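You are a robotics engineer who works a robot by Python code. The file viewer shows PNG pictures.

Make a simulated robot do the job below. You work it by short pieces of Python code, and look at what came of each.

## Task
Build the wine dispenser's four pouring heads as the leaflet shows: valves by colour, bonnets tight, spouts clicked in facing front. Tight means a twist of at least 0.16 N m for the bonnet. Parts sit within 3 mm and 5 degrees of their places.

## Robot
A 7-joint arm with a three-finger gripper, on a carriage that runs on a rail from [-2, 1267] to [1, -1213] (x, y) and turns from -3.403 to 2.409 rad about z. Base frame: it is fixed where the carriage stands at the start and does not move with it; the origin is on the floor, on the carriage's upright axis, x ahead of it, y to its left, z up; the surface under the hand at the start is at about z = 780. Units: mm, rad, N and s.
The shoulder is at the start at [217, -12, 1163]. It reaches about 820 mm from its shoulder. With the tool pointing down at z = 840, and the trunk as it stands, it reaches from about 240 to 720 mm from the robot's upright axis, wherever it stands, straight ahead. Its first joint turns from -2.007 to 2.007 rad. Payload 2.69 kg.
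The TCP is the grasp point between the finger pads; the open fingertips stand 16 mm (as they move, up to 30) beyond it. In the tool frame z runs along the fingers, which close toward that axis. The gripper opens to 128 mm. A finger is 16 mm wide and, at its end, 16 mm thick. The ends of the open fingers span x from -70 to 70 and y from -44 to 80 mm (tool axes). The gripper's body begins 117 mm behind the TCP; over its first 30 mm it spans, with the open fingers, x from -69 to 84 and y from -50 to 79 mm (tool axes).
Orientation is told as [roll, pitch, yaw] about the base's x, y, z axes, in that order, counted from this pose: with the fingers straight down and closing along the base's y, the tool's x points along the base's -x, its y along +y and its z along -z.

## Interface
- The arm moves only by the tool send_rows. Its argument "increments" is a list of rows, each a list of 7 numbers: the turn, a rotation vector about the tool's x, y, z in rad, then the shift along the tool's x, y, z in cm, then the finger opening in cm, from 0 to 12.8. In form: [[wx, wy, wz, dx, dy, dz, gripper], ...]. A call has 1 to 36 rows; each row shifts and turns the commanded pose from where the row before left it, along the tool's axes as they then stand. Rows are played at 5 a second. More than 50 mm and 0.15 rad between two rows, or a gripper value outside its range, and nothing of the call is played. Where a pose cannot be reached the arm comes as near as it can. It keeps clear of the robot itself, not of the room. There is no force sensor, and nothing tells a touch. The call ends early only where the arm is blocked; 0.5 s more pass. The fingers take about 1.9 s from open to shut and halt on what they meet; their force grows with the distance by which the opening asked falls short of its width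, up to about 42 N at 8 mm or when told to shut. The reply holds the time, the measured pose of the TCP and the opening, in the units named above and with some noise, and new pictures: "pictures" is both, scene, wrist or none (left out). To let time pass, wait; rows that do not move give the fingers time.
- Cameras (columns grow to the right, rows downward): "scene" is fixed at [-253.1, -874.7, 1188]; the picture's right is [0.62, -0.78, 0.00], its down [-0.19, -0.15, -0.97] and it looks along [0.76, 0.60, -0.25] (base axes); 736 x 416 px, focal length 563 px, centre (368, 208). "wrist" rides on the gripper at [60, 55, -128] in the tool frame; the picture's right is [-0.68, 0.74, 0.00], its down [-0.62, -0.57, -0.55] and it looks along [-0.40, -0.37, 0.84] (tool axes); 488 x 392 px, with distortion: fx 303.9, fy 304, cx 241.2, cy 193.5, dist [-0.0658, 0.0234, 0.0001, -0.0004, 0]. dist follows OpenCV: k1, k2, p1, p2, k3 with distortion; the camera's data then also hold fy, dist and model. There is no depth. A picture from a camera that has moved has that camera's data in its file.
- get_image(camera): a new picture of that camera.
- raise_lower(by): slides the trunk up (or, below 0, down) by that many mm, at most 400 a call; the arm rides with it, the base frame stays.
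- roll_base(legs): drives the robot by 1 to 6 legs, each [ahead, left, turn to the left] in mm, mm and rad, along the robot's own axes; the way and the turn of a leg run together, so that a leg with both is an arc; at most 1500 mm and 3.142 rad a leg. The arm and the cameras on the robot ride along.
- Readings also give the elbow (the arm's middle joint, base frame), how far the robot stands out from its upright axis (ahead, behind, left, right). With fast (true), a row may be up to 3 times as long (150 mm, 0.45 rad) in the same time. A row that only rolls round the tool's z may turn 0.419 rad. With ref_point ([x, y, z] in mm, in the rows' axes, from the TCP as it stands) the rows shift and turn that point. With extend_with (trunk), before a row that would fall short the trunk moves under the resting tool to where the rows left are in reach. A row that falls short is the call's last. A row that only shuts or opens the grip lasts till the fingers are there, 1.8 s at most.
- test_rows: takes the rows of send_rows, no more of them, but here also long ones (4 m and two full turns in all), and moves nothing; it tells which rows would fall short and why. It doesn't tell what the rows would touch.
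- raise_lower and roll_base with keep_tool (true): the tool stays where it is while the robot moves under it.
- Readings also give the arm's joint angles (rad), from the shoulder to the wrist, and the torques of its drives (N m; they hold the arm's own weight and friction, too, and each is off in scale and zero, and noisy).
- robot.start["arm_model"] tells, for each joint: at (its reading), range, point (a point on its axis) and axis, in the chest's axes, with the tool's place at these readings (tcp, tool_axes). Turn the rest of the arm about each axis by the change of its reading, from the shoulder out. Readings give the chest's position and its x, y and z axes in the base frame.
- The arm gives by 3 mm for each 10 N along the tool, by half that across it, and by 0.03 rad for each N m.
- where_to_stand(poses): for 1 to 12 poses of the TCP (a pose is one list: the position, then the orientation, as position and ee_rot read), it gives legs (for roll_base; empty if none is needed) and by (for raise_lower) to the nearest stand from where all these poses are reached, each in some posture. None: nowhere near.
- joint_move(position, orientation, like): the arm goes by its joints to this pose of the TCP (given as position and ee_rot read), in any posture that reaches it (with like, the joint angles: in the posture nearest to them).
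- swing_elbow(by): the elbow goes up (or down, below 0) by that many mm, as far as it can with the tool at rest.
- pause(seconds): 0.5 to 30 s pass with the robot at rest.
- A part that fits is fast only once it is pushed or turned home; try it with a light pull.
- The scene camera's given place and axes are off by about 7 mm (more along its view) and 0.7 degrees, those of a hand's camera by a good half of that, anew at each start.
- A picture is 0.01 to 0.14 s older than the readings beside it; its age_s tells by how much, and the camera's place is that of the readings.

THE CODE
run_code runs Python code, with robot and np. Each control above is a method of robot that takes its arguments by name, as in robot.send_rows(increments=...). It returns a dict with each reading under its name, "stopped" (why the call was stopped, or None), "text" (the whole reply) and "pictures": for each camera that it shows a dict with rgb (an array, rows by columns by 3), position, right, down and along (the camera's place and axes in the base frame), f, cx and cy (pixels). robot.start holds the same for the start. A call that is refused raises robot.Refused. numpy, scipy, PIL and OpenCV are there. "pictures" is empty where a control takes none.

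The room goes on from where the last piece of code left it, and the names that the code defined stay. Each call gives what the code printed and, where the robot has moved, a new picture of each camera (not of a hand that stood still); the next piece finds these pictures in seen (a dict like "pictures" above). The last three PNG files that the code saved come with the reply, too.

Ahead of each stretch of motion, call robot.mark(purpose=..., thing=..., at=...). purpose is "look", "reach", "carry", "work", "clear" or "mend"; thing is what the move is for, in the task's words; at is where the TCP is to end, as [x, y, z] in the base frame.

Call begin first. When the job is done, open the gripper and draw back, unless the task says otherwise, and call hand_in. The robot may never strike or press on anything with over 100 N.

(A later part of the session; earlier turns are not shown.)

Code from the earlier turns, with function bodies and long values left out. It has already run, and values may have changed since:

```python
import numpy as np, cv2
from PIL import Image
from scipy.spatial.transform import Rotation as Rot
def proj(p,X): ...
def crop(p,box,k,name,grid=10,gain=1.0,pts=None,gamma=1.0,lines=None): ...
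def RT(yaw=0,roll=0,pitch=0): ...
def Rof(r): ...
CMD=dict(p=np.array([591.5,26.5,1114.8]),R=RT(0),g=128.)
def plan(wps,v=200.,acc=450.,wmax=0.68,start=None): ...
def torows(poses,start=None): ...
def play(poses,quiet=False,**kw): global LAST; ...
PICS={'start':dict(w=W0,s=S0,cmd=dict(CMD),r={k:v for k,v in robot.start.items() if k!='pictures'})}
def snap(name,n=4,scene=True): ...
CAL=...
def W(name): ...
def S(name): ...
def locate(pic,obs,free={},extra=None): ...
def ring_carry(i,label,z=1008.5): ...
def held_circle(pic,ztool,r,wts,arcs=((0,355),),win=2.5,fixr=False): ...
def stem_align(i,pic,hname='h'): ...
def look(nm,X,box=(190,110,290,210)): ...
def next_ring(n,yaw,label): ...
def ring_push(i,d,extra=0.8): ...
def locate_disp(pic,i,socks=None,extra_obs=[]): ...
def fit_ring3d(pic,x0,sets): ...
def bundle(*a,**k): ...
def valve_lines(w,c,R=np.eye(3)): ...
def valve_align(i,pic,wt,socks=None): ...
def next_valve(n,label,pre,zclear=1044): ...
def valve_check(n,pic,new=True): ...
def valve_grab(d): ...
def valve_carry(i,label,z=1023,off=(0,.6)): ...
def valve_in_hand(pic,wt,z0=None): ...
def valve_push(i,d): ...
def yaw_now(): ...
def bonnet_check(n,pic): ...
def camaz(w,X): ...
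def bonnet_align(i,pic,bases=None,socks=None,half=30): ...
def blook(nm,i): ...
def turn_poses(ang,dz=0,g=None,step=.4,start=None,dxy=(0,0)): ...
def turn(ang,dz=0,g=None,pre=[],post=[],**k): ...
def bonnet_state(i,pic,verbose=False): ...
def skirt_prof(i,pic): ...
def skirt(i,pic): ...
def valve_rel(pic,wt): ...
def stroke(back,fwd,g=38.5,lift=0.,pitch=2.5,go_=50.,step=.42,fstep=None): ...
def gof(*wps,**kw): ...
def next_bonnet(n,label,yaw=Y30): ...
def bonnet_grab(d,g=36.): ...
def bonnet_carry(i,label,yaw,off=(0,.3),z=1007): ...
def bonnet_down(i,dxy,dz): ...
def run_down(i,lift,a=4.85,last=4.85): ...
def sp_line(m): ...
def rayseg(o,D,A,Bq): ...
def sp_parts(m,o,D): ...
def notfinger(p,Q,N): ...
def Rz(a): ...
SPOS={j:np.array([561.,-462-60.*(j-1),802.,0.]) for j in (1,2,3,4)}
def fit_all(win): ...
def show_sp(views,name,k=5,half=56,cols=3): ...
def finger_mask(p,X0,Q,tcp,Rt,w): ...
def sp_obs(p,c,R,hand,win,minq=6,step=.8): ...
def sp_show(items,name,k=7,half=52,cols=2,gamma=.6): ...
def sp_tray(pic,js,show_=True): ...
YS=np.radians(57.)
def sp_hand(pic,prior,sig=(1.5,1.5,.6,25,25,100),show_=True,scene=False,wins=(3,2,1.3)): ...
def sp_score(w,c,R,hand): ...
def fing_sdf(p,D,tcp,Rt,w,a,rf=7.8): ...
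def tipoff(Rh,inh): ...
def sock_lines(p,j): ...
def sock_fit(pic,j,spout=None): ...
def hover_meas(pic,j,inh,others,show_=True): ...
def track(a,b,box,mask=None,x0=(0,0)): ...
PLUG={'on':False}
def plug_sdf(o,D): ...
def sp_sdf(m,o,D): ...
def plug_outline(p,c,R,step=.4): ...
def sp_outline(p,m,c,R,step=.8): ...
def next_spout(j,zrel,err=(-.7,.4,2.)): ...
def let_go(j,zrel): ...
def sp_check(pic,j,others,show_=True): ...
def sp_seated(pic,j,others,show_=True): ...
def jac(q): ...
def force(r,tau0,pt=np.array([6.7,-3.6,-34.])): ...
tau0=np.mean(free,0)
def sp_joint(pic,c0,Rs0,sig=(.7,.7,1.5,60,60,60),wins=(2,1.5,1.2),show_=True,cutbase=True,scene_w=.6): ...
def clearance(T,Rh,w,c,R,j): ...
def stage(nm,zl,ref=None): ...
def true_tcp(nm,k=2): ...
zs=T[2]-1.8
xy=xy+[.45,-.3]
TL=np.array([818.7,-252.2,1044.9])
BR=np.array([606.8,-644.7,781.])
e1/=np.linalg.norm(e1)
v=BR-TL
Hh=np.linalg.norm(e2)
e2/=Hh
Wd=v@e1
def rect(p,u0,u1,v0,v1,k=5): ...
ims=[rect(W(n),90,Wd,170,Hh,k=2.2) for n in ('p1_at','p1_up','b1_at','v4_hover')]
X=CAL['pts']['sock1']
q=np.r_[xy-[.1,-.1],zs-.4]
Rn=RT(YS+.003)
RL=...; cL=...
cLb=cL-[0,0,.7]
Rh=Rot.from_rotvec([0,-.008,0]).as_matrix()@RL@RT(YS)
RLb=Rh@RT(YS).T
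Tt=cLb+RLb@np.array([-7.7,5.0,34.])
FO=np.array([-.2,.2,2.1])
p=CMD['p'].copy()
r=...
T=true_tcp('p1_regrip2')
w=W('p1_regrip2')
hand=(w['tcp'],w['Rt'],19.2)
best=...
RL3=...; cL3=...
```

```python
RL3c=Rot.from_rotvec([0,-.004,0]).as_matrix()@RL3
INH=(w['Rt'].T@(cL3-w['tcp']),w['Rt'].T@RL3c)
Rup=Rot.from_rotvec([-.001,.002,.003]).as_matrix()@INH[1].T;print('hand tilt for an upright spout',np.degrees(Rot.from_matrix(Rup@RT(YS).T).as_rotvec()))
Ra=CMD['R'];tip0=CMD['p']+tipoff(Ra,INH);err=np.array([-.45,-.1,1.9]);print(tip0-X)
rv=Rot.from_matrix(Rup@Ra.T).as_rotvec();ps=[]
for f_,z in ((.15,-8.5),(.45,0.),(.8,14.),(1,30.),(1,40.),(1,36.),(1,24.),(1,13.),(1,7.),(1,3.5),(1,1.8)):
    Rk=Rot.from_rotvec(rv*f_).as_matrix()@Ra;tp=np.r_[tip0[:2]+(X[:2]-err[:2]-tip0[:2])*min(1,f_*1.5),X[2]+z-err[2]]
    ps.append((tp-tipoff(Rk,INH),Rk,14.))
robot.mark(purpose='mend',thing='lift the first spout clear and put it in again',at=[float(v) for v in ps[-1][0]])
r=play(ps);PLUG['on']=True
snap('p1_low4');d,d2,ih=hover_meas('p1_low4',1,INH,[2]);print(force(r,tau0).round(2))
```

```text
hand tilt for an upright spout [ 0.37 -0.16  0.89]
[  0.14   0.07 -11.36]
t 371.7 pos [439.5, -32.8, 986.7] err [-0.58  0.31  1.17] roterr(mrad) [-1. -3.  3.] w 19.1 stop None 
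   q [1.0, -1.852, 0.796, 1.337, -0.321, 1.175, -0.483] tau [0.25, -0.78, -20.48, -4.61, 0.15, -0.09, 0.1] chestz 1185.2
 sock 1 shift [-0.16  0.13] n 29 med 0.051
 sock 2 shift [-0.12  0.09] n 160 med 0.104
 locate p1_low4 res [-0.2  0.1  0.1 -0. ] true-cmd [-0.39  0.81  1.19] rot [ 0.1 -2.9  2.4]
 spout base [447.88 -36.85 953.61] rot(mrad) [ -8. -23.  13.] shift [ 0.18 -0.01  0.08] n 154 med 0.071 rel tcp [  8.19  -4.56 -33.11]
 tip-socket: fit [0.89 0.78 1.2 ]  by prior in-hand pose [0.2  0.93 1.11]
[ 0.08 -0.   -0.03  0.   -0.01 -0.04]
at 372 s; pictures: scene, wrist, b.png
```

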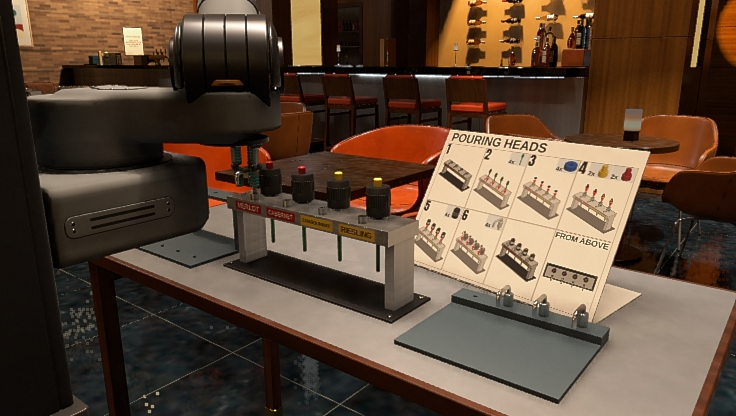

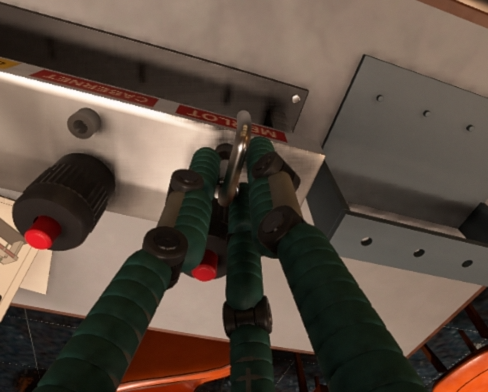

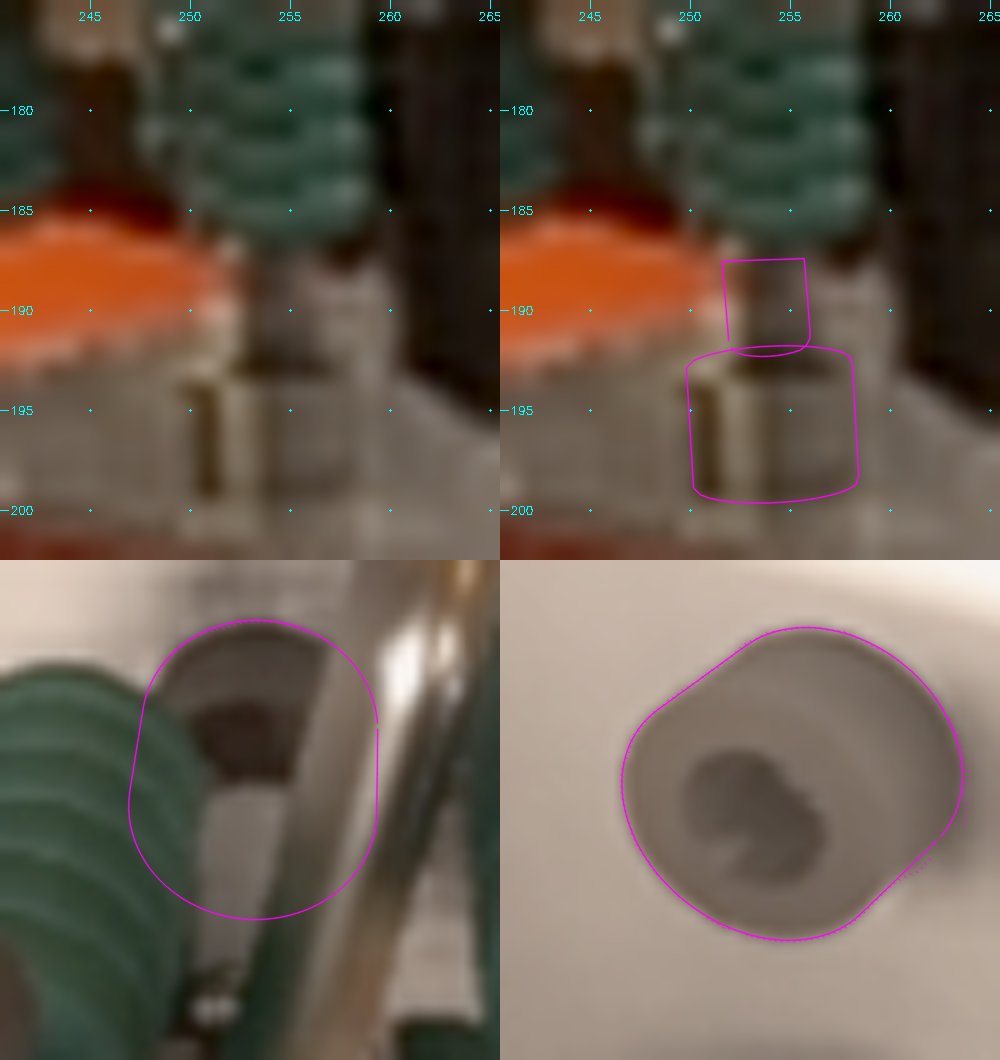

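```python
p=CMD['p'].copy();Ra=CMD['R'];Rh=Rot.from_rotvec([.005,.018,-.008]).as_matrix()@Ra;sh=tipoff(Ra,ih)-tipoff(Rh,ih);print(sh)
xy=p[:2]+sh[:2]+[-.5,-.7];zs=941.4+33.2-1.6;PLUG['on']=False;INH=ih
robot.mark(purpose='work',thing='press the first spout home until it clicks',at=[float(xy[0]),float(xy[1]),974.5])
F=stage('p1_u1',[p[2]-.2,p[2]-2.5,p[2]-5,zs+5.5]);assert F[2]>-4
F=stage('p1_u2',[zs+3.3])
F=stage('p1_u3',[zs+1.8])
F=stage('p1_u4',[zs+.5])
F=stage('p1_u5',[zs-1.5])
F=stage('p1_u6',[zs-3.5,zs-5.5])
for n in range(1,7): n='p1_u%d'%n;T=true_tcp(n);print(n,T,T-PICS[n]['cmd']['p'])
```

```text
[ 0.83 -0.16  0.16]
p1_u1 t 372.8 cmd-seat 5.5 z 979.3 cam z 979.9 F [ 0.9 -1.4  0.4] leg mm [-1.4 -4.6] knuckle [-1.1 -6.2] w 19.1
p1_u2 t 373.3 cmd-seat 3.3 z 978.8 cam z 978.4 F [ 2.2 -2.8 -0.6] leg mm [-1.2 -2.6] knuckle [-0.8 -4. ] w 19.1
p1_u3 t 373.7 cmd-seat 1.8 z 977.5 cam z 978.5 F [ 2.3 -2.9 -0.7] leg mm [-0.8 -2. ] knuckle [-0.3 -3.3] w 19.1
p1_u4 t 374.2 cmd-seat 0.5 z 977.0 cam z 975.8 F [ 2.4 -2.9 -0.7] leg mm [-0.3 -0.1] knuckle [-0.4 -2.1] w 19.1
p1_u5 t 374.6 cmd-seat -1.5 z 976.5 cam z 975.2 F [ 2.5 -2.3 -4.1] leg mm [-0.  -0.1] knuckle [-0.5 -1.1] w 19.1
p1_u6 t 375.2 cmd-seat -5.5 z 973.8 cam z 974.2 F [  2.3  -0.1 -12.8] leg mm [0.5 0.2] knuckle [-0.4 -0.1] w 19.1
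p1_u1 [439.38 -33.12 980.06] [-1.03  0.84  1.56]
p1_u2 [439.35 -33.09 978.62] [-1.07  0.87  2.32]
p1_u3 [439.45 -33.17 977.86] [-0.97  0.79  3.06]
p1_u4 [439.54 -33.16 976.34] [-0.87  0.8   2.84]
p1_u5 [439.52 -33.12 975.84] [-0.89  0.84  4.34]
p1_u6 [439.73 -33.11 973.99] [-0.68  0.86  6.49]
at 375 s; pictures: scene, wrist
```

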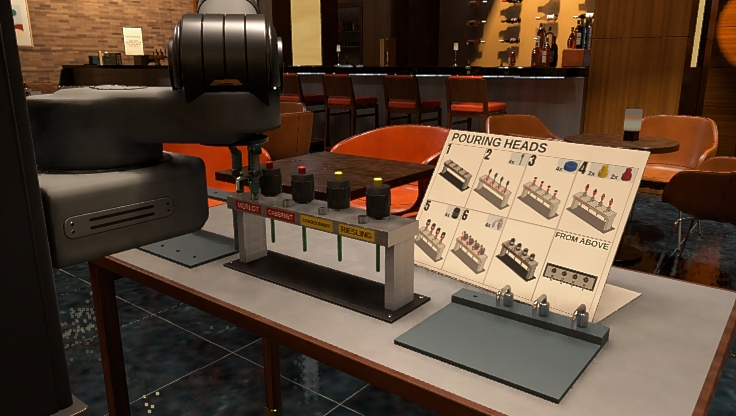

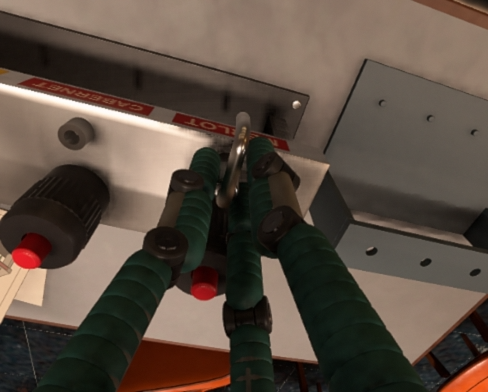

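```python
I=INH
for n in range(1,7):
    n='p1_u%d'%n;print(n,end='');c,R,I=sp_hand(n,I,sig=(1,1,.4,30,30,30),wins=(2.5,1.5,1.2),show_=False)
Image.fromarray(np.hstack([crop(W('p1_u%d'%n),(210,105,255,215),6,None,gamma=.55,grid=5) for n in (1,3,4,5,6)])).save('c.png')
Image.fromarray(np.hstack([crop(S('p1_u%d'%n),(230,160,262,202),9,None,gamma=.6,grid=5) for n in (1,3,4,5,6)])).save('a.png')
```

```text
p1_u1 spout base [446.66 -37.51 947.06] rot(mrad) [-11.  -9.  14.] shift [-0.26  0.19  0.29] n 149 med 0.070 rel tcp [  7.27  -4.39 -33.01]
p1_u2 spout base [446.65 -37.48 945.79] rot(mrad) [-12. -13.  14.] shift [-0.03 -0.03  0.18] n 151 med 0.077 rel tcp [  7.3   -4.4  -32.83]
p1_u3 spout base [446.77 -37.47 945.18] rot(mrad) [ -7. -15.  14.] shift [-0.02  0.04  0.15] n 148 med 0.073 rel tcp [  7.32  -4.29 -32.68]
p1_u4 spout base [446.96 -37.62 943.78] rot(mrad) [ -4. -16.   9.] shift [ 0.09 -0.21  0.12] n 154 med 0.061 rel tcp [  7.41  -4.45 -32.57]
p1_u5 spout base [447.07 -37.67 943.38] rot(mrad) [ -2. -17.   8.] shift [ 0.12 -0.11  0.1 ] n 154 med 0.073 rel tcp [  7.55  -4.54 -32.46]
p1_u6 spout base [447.3  -38.07 941.73] rot(mrad) [ 3. 14.  1.] shift [ 0.3  -0.45  0.16] n 145 med 0.077 rel tcp [  7.57  -4.97 -32.26]
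at 375 s; pictures: c.png, a.png
```

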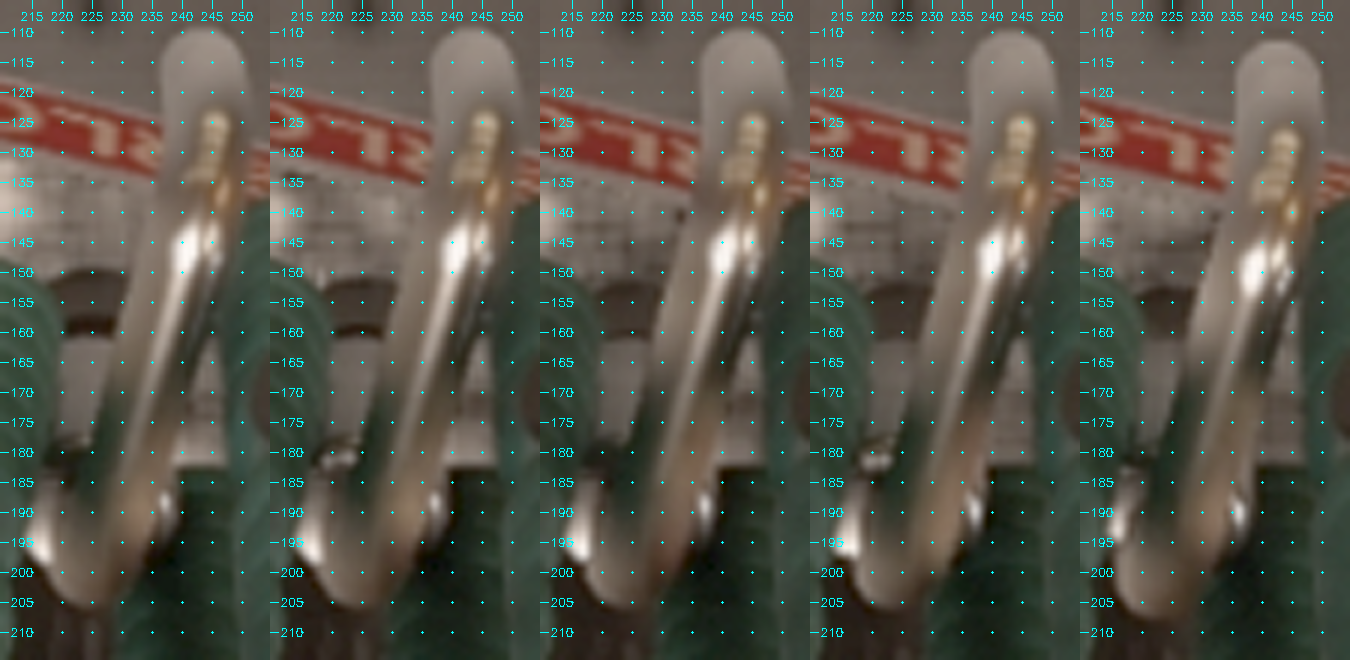

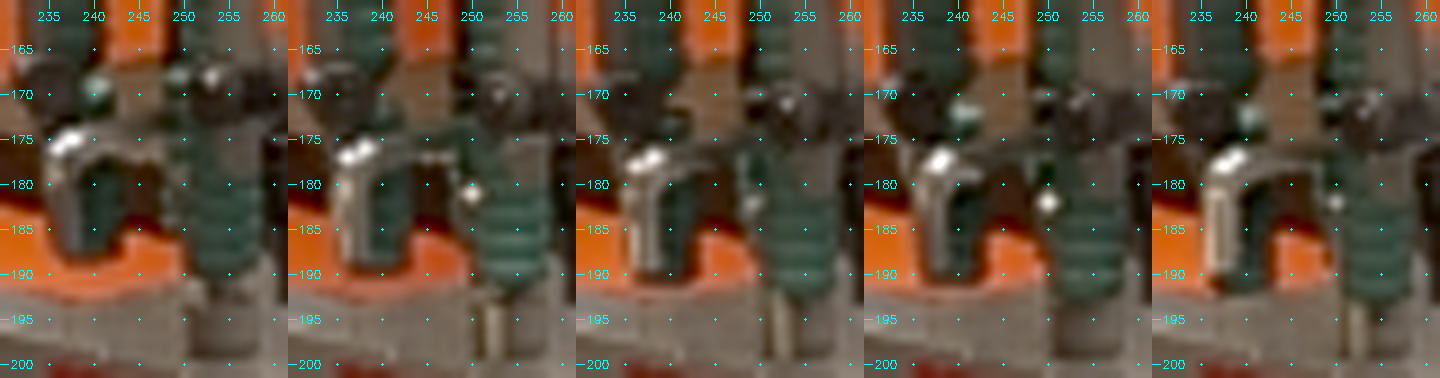

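```python
xy=xy+[-.3,.05]
F=stage('p1_u7',[zs-7.7])
robot.mark(purpose='work',thing='check the first spout with a light pull',at=[float(xy[0]),float(xy[1]),974.])
F=stage('p1_u8',[zs-4,zs-1.2,zs+.3])
for n in (7,8): n='p1_u%d'%n;T=true_tcp(n);print(n,T,T-PICS[n]['cmd']['p'],PICS[n]['r']['joint torques'])
```

```text
p1_u7 t 375.6 cmd-seat -7.7 z 973.8 cam z 975.2 F [  2.1   0.7 -17.1] leg mm [0.4 0.2] knuckle [-0.3  0.1] w 19.1
p1_u8 t 376.4 cmd-seat 0.3 z 973.8 cam z 974.5 F [-0.3 -1.7  4.5] leg mm [0.4 0.2] knuckle [-0.3 -0.2] w 19.1
p1_u7 [439.68 -32.98 974.1 ] [-0.44  0.94  8.8 ] [-0.48, 0.18, -10.76, -2.58, -0.18, -0.41, 0.08]
p1_u8 [439.84 -33.01 974.18] [-0.28  0.91  0.88] [-0.15, 0.48, -21.92, -5.0, -0.13, 0.25, 0.04]
at 376 s; pictures: scene, wrist
```

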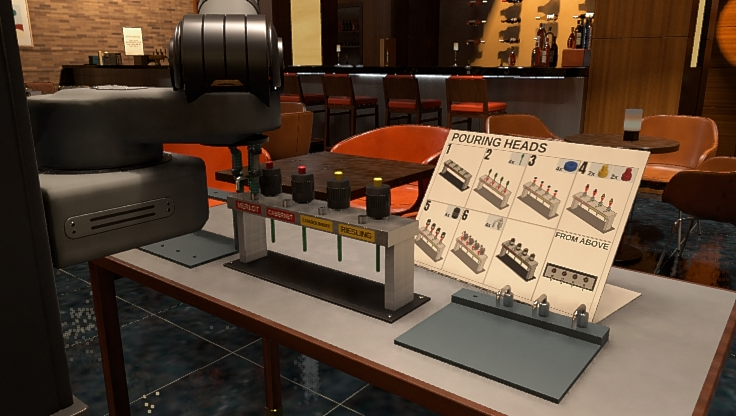

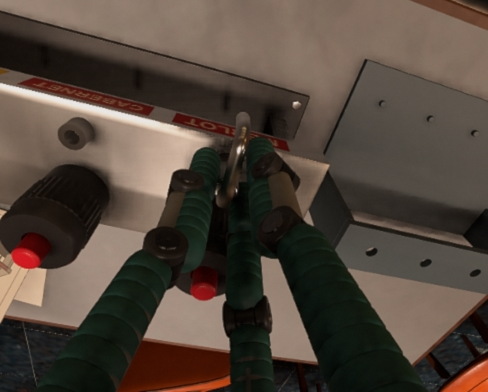

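```python
robot.mark(purpose='clear',thing='first spout',at=[float(xy[0]),float(xy[1]),1032.])
q=np.r_[xy+[0,.15],zs-1.6]
r=play([(q,Rh,14.),(q,Rh,27.)]);snap('p1_open')
print('leg',track(S('p1_u8'),S('p1_open'),(234,175,239,191))*1.95)
T=true_tcp('p1_open');print(T)
cL,RL=sp_joint('p1_open',X+[0,0,.5],Rot.from_rotvec([0,.01,0]).as_matrix(),sig=(1.,1.,.5,40,40,40),wins=(2.5,1.5,1.2),scene_w=.1,cutbase=False)
```

```text
t 377.1 pos [440.0, -31.7, 973.5] err [-0.12  2.06  2.1 ] roterr(mrad) [-3. -2.  1.] w 27.0 stop None 
   q [0.995, -1.836, 0.824, 1.34, -0.293, 1.15, -0.487] tau [0.2, -0.74, -19.88, -4.65, 0.13, -0.03, 0.1] chestz 1185.0
leg [ 0.36 -0.06]
[440.04 -32.9  973.53]
 base [447.15 -38.02 941.97] rot deg [-0.1  1.2 -0.1] scene off [0.21 0.1 ] n 184 42 med 0.102
at 377 s; pictures: scene, wrist, b.png
```

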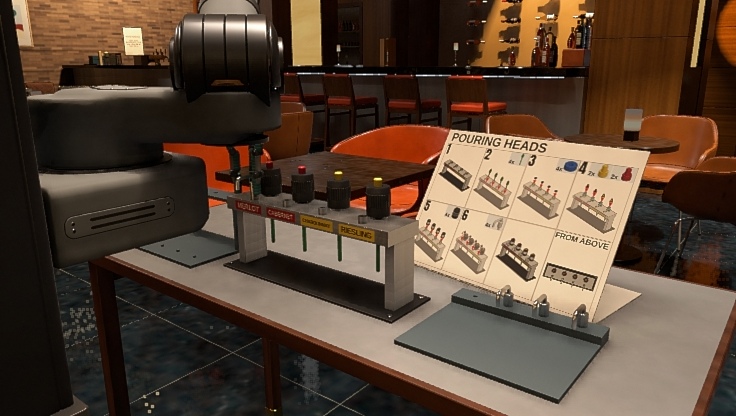

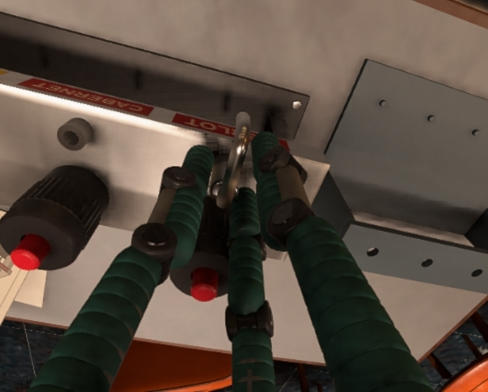

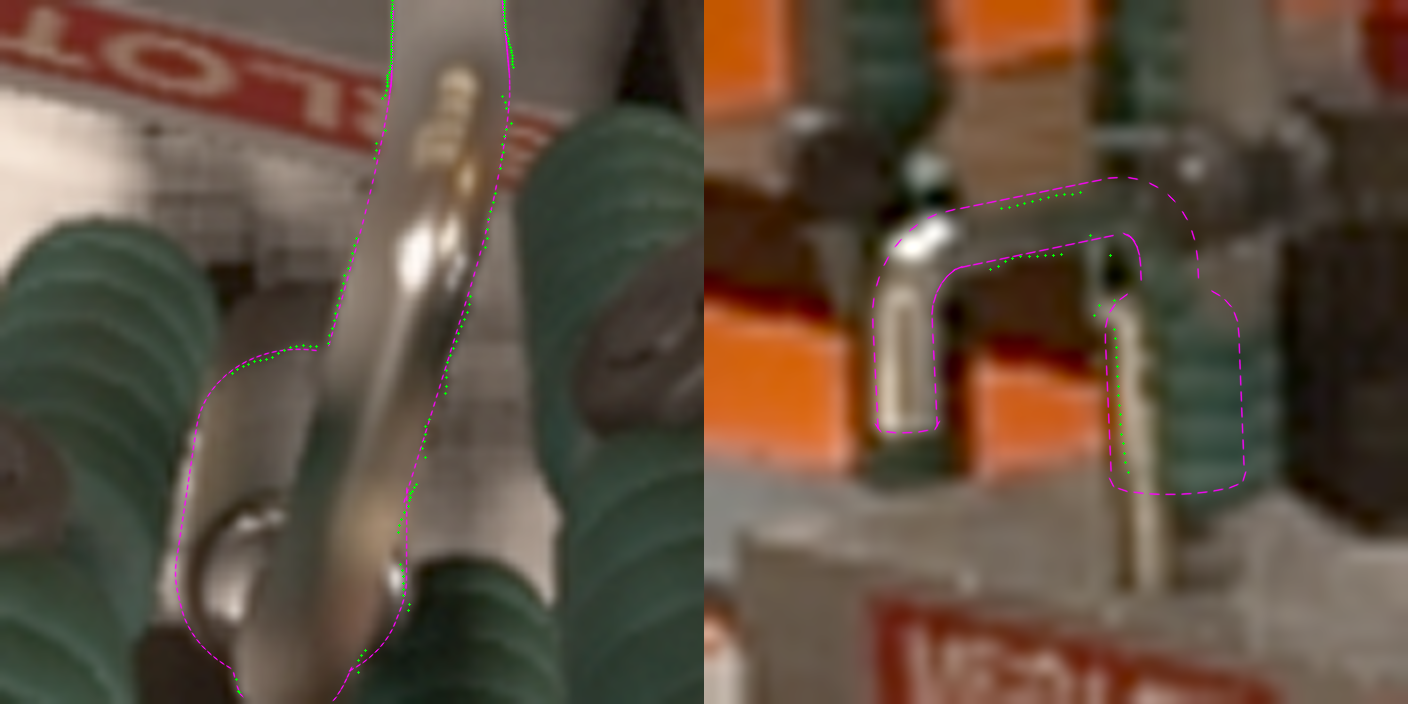

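```python
HB=np.array([-7.9,5.1,0])
def next_spout(j,err=(-.7,.4,2.)):
    q=CMD['p'].copy();g=SPOS[j][:3]+HB+[0,0,33.4]-np.array(err)
    wps=[dict(p=[q[0]-.5,q[1]+.3,995],v=90,r=5),dict(p=[q[0]-.5,q[1]+.3,1036],v=130,r=14),dict(p=[442,min(-335,q[1]-45),1038],R=RT(YS),g=32,v=240,r=40),
         dict(p=[(442+g[0])/2+10,(-335+g[1])/2-25,1012],r=50,v=240),dict(p=[g[0],g[1],930],r=40),dict(p=[g[0],g[1],874],r=8,v=160),dict(p=g,v=50)]
    ps=plan(wps);t=robot.test_rows(increments=torows(ps))['text'];print(len(ps),t);assert t.startswith('every row')
    robot.mark(purpose='reach',thing=['first','second','third','fourth'][j-1]+' spout',at=[float(v) for v in g+err])
    r=play(ps);nm='p%d_at'%j;PLUG['on']=False;look(nm,SPOS[j][:3]+[0,0,20],box=(170,80,310,220));locate(nm,[])
    c,y=sp_tray(nm,[k for k in (j,j+1) if k<=4]);need=c+HB+[0,0,33.4]-W(nm)['tcp'];print('needed shift',need);return need
need=next_spout(2)
Image.fromarray(crop(S('p2_at'),(222,150,402,235),8,None,gamma=.8,grid=0)).save('c.png')
```

```text
22 every row is in reach
t 382.0 pos [553.8, -515.7, 835.8] err [0.5 1.8 3.3] roterr(mrad) [2. 3. 6.] w 31.9 stop None 
   q [1.316, -1.042, 1.197, 1.141, -0.248, 0.937, -1.524] tau [0.29, -0.74, -22.61, -4.16, 0.04, -0.09, 0.11] chestz 1180.9
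p2_at cam-implied tcp - cmd [1.12 1.17 3.11] rot [0.3 2.8 7.1]
 locate p2_at res [] true-cmd [0.81 1.49 3.21] rot [0.9 2.7 6.7]
 spout 2 [ 560.98 -521.57  801.12] yaw 0.003 n 182
 spout 3 [ 561.3  -581.56  801.12] yaw 0.003 n 304
 med 0.067 tcp [ 554.11 -516.01  835.71]
needed shift [-1.03 -0.46 -1.18]
at 382 s; pictures: scene, wrist, a.png, b.png, c.png
```

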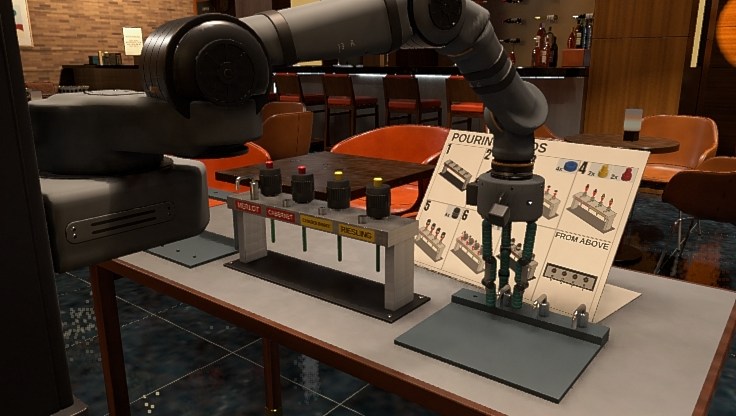

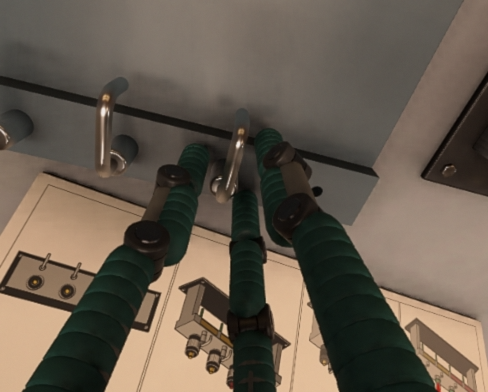

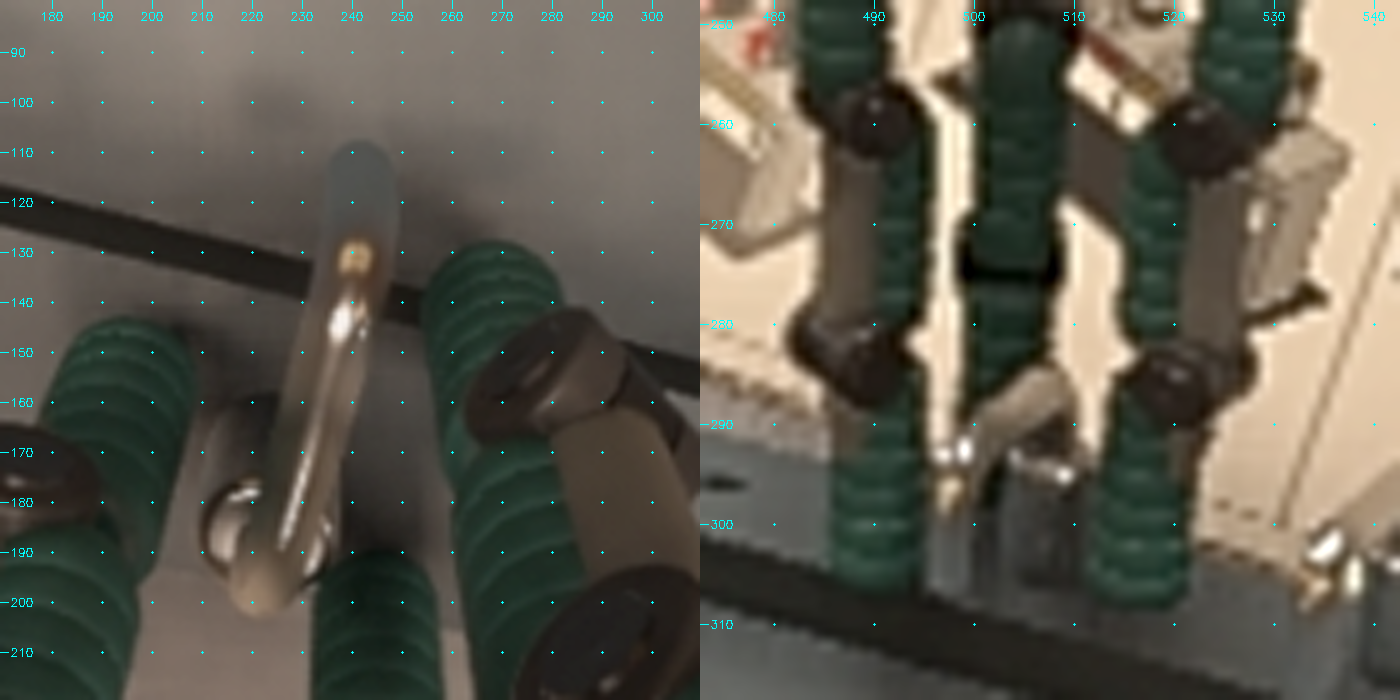

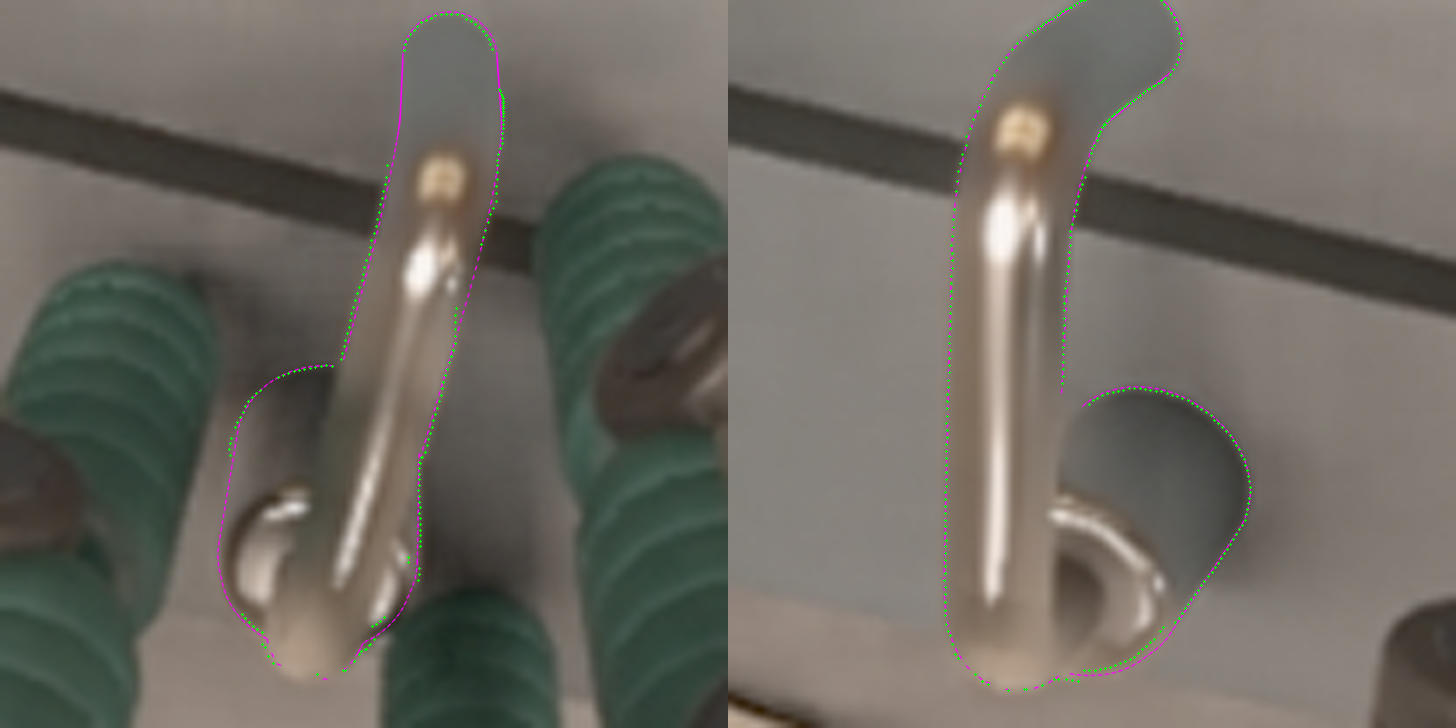

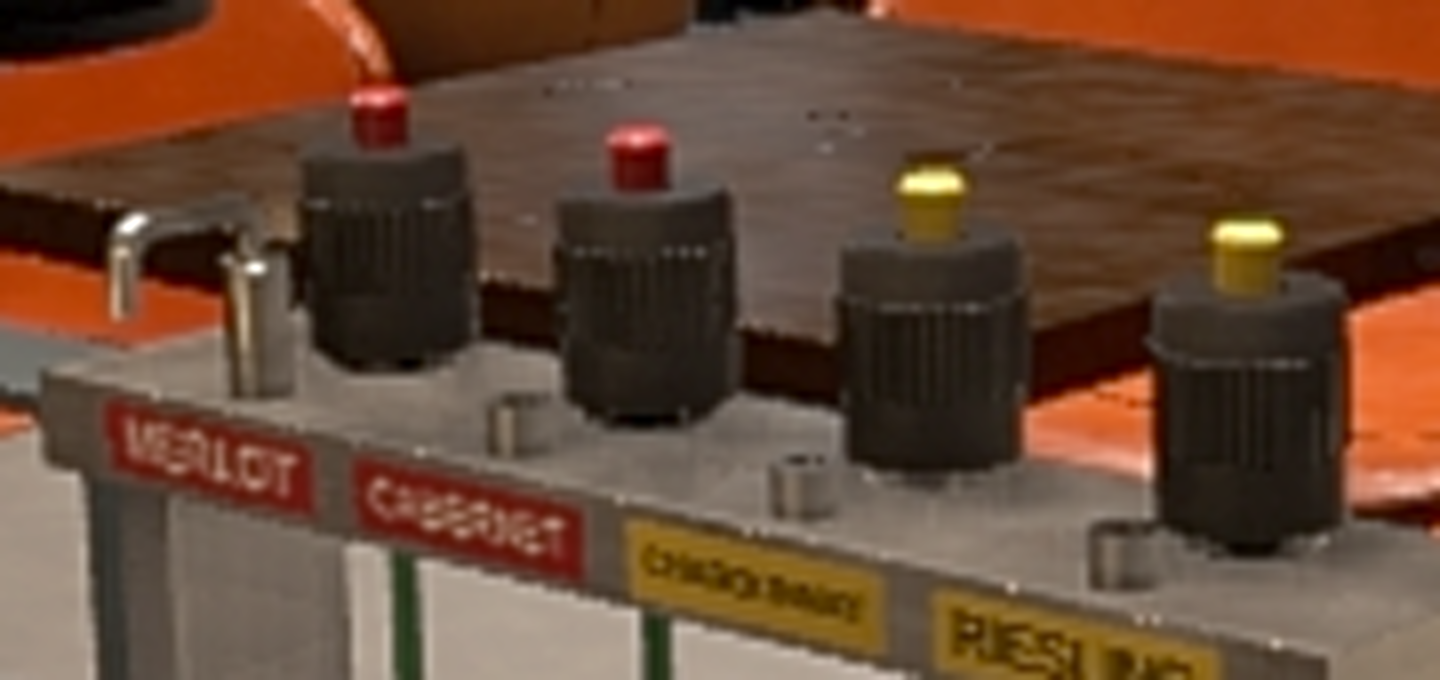

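```python
def pinch(j,need):
    tgt=CMD['p']+need*.75;Rh=CMD['R']
    r=play([(tgt,Rh,27.),(tgt,Rh,23.),(tgt,Rh,14.)]);nm='p%d_grip'%j;snap(nm);locate(nm,[]);w=W(nm);PLUG['on']=False
    if j<4: c0=sp_tray(nm,[j+1],show_=False)[0]+SPOS[j][:3]-SPOS[j+1][:3]
    else: c0=w['tcp']-HB-[0,0,33.6]
    hand=(w['tcp'],w['Rt'],19.2)
    best=max((sp_score(w,c0+[dx,dy,0],Rz(ya),hand),dx,dy,ya) for dx in (-2,-1.2,-.4,.4,1.2) for dy in (-1.2,-.5,.2,.9,1.6) for ya in (-.06,0,.06));print(np.round(best,2))
    c,R,I=sp_hand(nm,(w['Rt'].T@(c0+[best[1],best[2],0]-w['tcp']),w['Rt'].T@Rz(best[3])),sig=(1.5,1.5,.35,25,25,100),wins=(2,1.5,1.2))
    return I
INH=pinch(2,need)
```

```text
t 387.6 pos [552.7, -517.5, 834.3] err [0.18 0.34 2.69] roterr(mrad) [-1. -2. -2.] w 19.1 stop None 
   q [1.319, -1.045, 1.199, 1.143, -0.246, 0.93, -1.518] tau [-0.12, -0.35, -22.06, -4.35, 0.04, 0.13, 0.04] chestz 1180.9
 locate p2_grip res [] true-cmd [-0.41 -0.01  2.55] rot [ 0.1 -0.7 -1.7]
 spout 3 [ 559.94 -582.7   800.63] yaw -0.001 n 299
 med 0.054 tcp [ 552.12 -517.86  834.17]
[13.82 -0.4   0.2   0.  ]
 spout base [ 556.65 -522.73  800.72] rot(mrad) [  1. 104.   6.] shift [-1.54 -0.14  0.02] n 131 med 0.078 rel tcp [  4.53  -4.88 -33.45]
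at 388 s; pictures: scene, wrist, b.png
```

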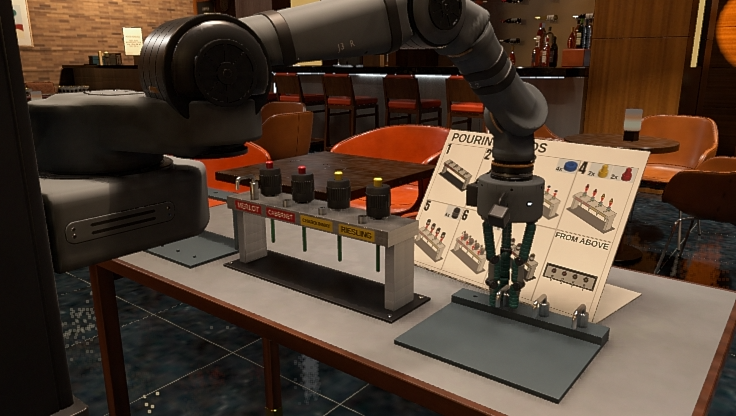

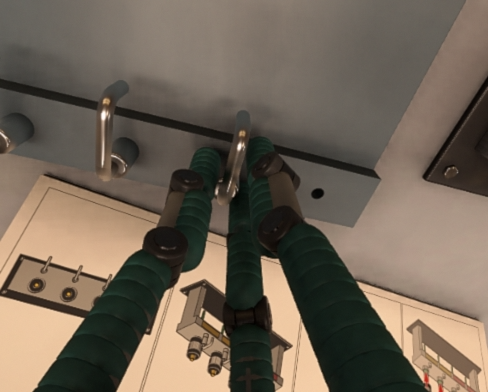

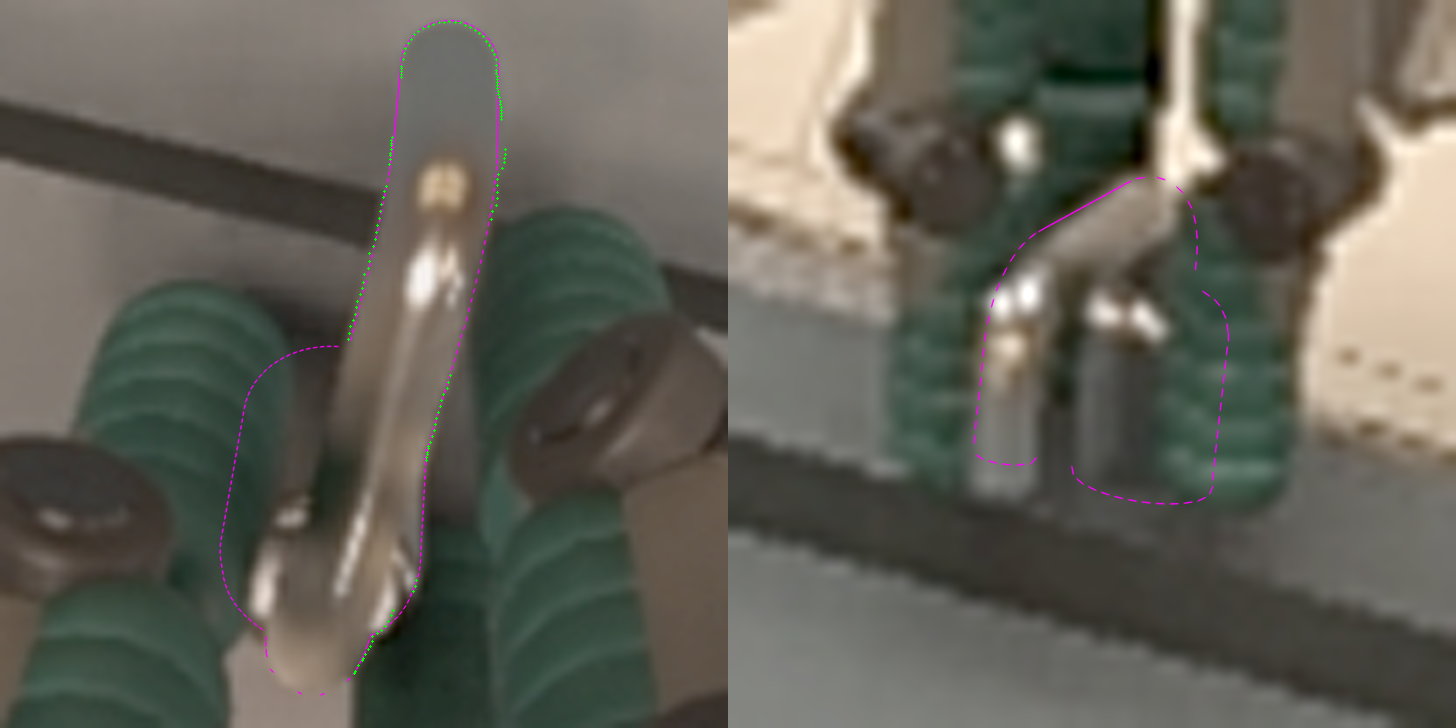

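```python
def inhand(j,c_rel=(7.6,-4.6,-33.5)):
    nm='p%d_grip'%j;w=W(nm)
    c,R,I=sp_hand(nm,(w['Rt'].T@np.array(c_rel),w['Rt'].T),sig=(1.5,1.5,.1,8,2,100),wins=(2.5,1.5,1.2),show_=False);return I
def carry(j,I,err=(.2,.3,1.8),h=3.):
    X=CAL['pts']['sock%d'%j];Rh=Rot.from_rotvec([0,.017,0]).as_matrix()@I[1].T
    tg=X+[0,0,h]-tipoff(Rh,I)-np.array(err);p=CMD['p'].copy()
    wps=[dict(p=p+[0,0,14],v=45,r=3),dict(p=p+[0,0,60],v=150,r=25),dict(p=[525,(p[1]-390)/2-15,985],r=45,v=220),dict(p=[445,-390,1030],r=40,v=220)]
    if tg[1]>-260: wps+=[dict(p=[438,tg[1]-60,1034],R=Rh,v=240,r=40)]
    wps+=[dict(p=[tg[0],tg[1],1030],R=Rh,r=12),dict(p=tg+[0,0,8],v=55,r=2),dict(p=tg,v=18)]
    ps=plan(wps);t=robot.test_rows(increments=torows(ps))['text'];print(len(ps),t,tg);assert t.startswith('every row')
    return ps,tg+err
INH=inhand(2);ps,tg=carry(2,INH);print(np.array([p for p,_,_ in ps]).round(0).tolist())
robot.mark(purpose='carry',thing='second spout to the Cabernet socket',at=[float(tg[0]),float(tg[1]),975.])
r=play(ps);PLUG['on']=True;snap('p2_low');d,d2,ih=hover_meas('p2_low',2,INH,[3]);tauf=np.array(r['joint torques'])
```

```text
spout base [ 559.58 -522.65  800.67] rot(mrad) [1. 0. 0.] shift [-0.14 -0.21  0.  ] n 138 med 0.119 rel tcp [  7.46  -4.79 -33.5 ]
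21 every row is in reach [ 440.46 -123.15  987.2 ]
[[553.0, -518.0, 840.0], [553.0, -518.0, 849.0], [553.0, -518.0, 871.0], [549.0, -512.0, 900.0], [540.0, -495.0, 935.0], [526.0, -474.0, 971.0], [503.0, -448.0, 997.0], [475.0, -419.0, 1013.0], [451.0, -386.0, 1027.0], [443.0, -340.0, 1031.0], [442.0, -292.0, 1032.0], [440.0, -245.0, 1033.0], [439.0, -198.0, 1034.0], [439.0, -158.0, 1032.0], [440.0, -132.0, 1030.0], [440.0, -124.0, 1022.0], [440.0, -123.0, 1011.0], [440.0, -123.0, 1000.0], [440.0, -123.0, 994.0], [440.0, -123.0, 991.0], [440.0, -123.0, 987.0]]
t 392.2 pos [440.0, -122.0, 988.7] err [-0.46  1.15  1.5 ] roterr(mrad) [-0. -2. -2.] w 19.1 stop None 
   q [1.201, -1.876, 0.7, 1.511, -0.291, 1.107, -0.623] tau [0.17, -0.57, -19.1, -4.45, 0.07, 0.03, 0.04] chestz 1183.4
 sock 2 shift [-0.26  0.66] n 24 med 0.043
 sock 3 shift [-0.2   0.91] n 163 med 0.068
 locate p2_low res [-0.   0.3 -0.5 -0.1] true-cmd [-0.55  0.37  1.91] rot [-2.  -0.4 -0.8]
 spout base [ 446.78 -127.61  955.58] rot(mrad) [ 0. 14.  3.] shift [-0.08  0.05  0.07] n 160 med 0.091 rel tcp [  6.86  -4.84 -33.53]
 tip-socket: fit [-0.74  0.08  3.19]  by prior in-hand pose [-0.73 -0.02  3.12]
at 392 s; pictures: scene, wrist, b.png
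```

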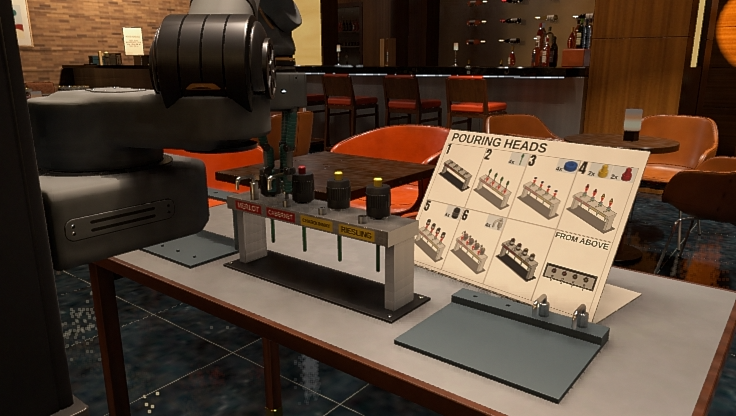

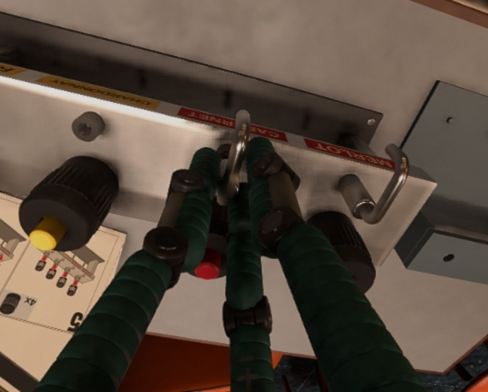

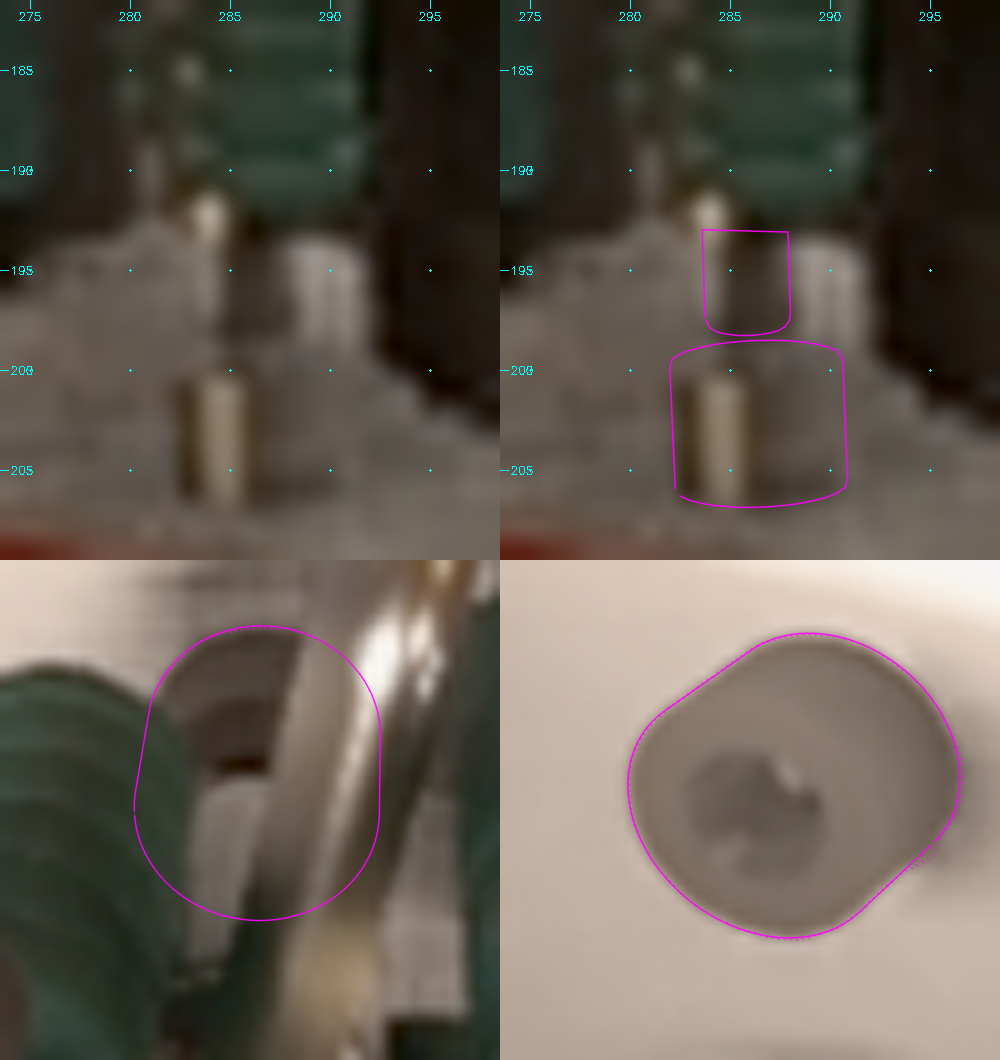

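```python
ORD=['first','second','third','fourth']
def legbox(j,s):
    uv=proj(s,CAL['pts']['sock%d'%j]+[-40,0,24]);return (int(uv[0])-3,int(uv[1])-9,int(uv[0])+4,int(uv[1])+8)
def press(j,d,I,tauf,k,gain=.7):
    p=CMD['p'].copy();Rh=CMD['R'];xy=p[:2]-gain*d[:2];zs=p[2]-(d[2]+11);PLUG['on']=False
    robot.mark(purpose='work',thing='press the %s spout home until it clicks'%ORD[j-1],at=[float(xy[0]),float(xy[1]),974.7])
    r=play([(np.r_[xy,z],Rh,14.) for z in (p[2]-1.,p[2]-3.5,p[2]-6.5,zs+4.5)],quiet=True);F=force(r,tauf);print('in',r['position'],F.round(1));assert F[2]>-4.5
    xy=xy-np.clip(F[:2]*.15,-.5,.5)
    r=play([(np.r_[xy,zs+z],Rh,14.) for z in (1.5,-1.5,-4.5,-7.3)],quiet=True);nm='p%d_press'%j;snap(nm);T=true_tcp(nm,k) if k else W(nm)['tcp']
    print('press',r['position'],force(r,tauf).round(1),'true',T,'lag',T-CMD['p'],'expected seat z %.1f'%(zs+1.9))
    c,R,I=sp_hand(nm,I,sig=(1,1,.4,30,30,30),wins=(2.5,1.5,1.2));return xy,T,I
xy,T,I2=press(2,d,ih,tauf,3)
```

```text
in [440.6, -122.7, 979.3] [ 0.2  0.2 -0.6 -0.  -0.  -0. ]
press [440.2, -123.0, 975.0] [  2.3   1.8 -19.7  -0.    0.   -0. ] true [ 440.03 -122.71  975.2 ] lag [-0.93  0.53  9.5 ] expected seat z 974.9
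 spout base [ 446.41 -127.56  941.84] rot(mrad) [ 5. 53.  6.] shift [-0.11 -0.06  0.12] n 160 med 0.078 rel tcp [  6.38  -4.86 -33.36]
at 394 s; pictures: scene, wrist, b.png
```

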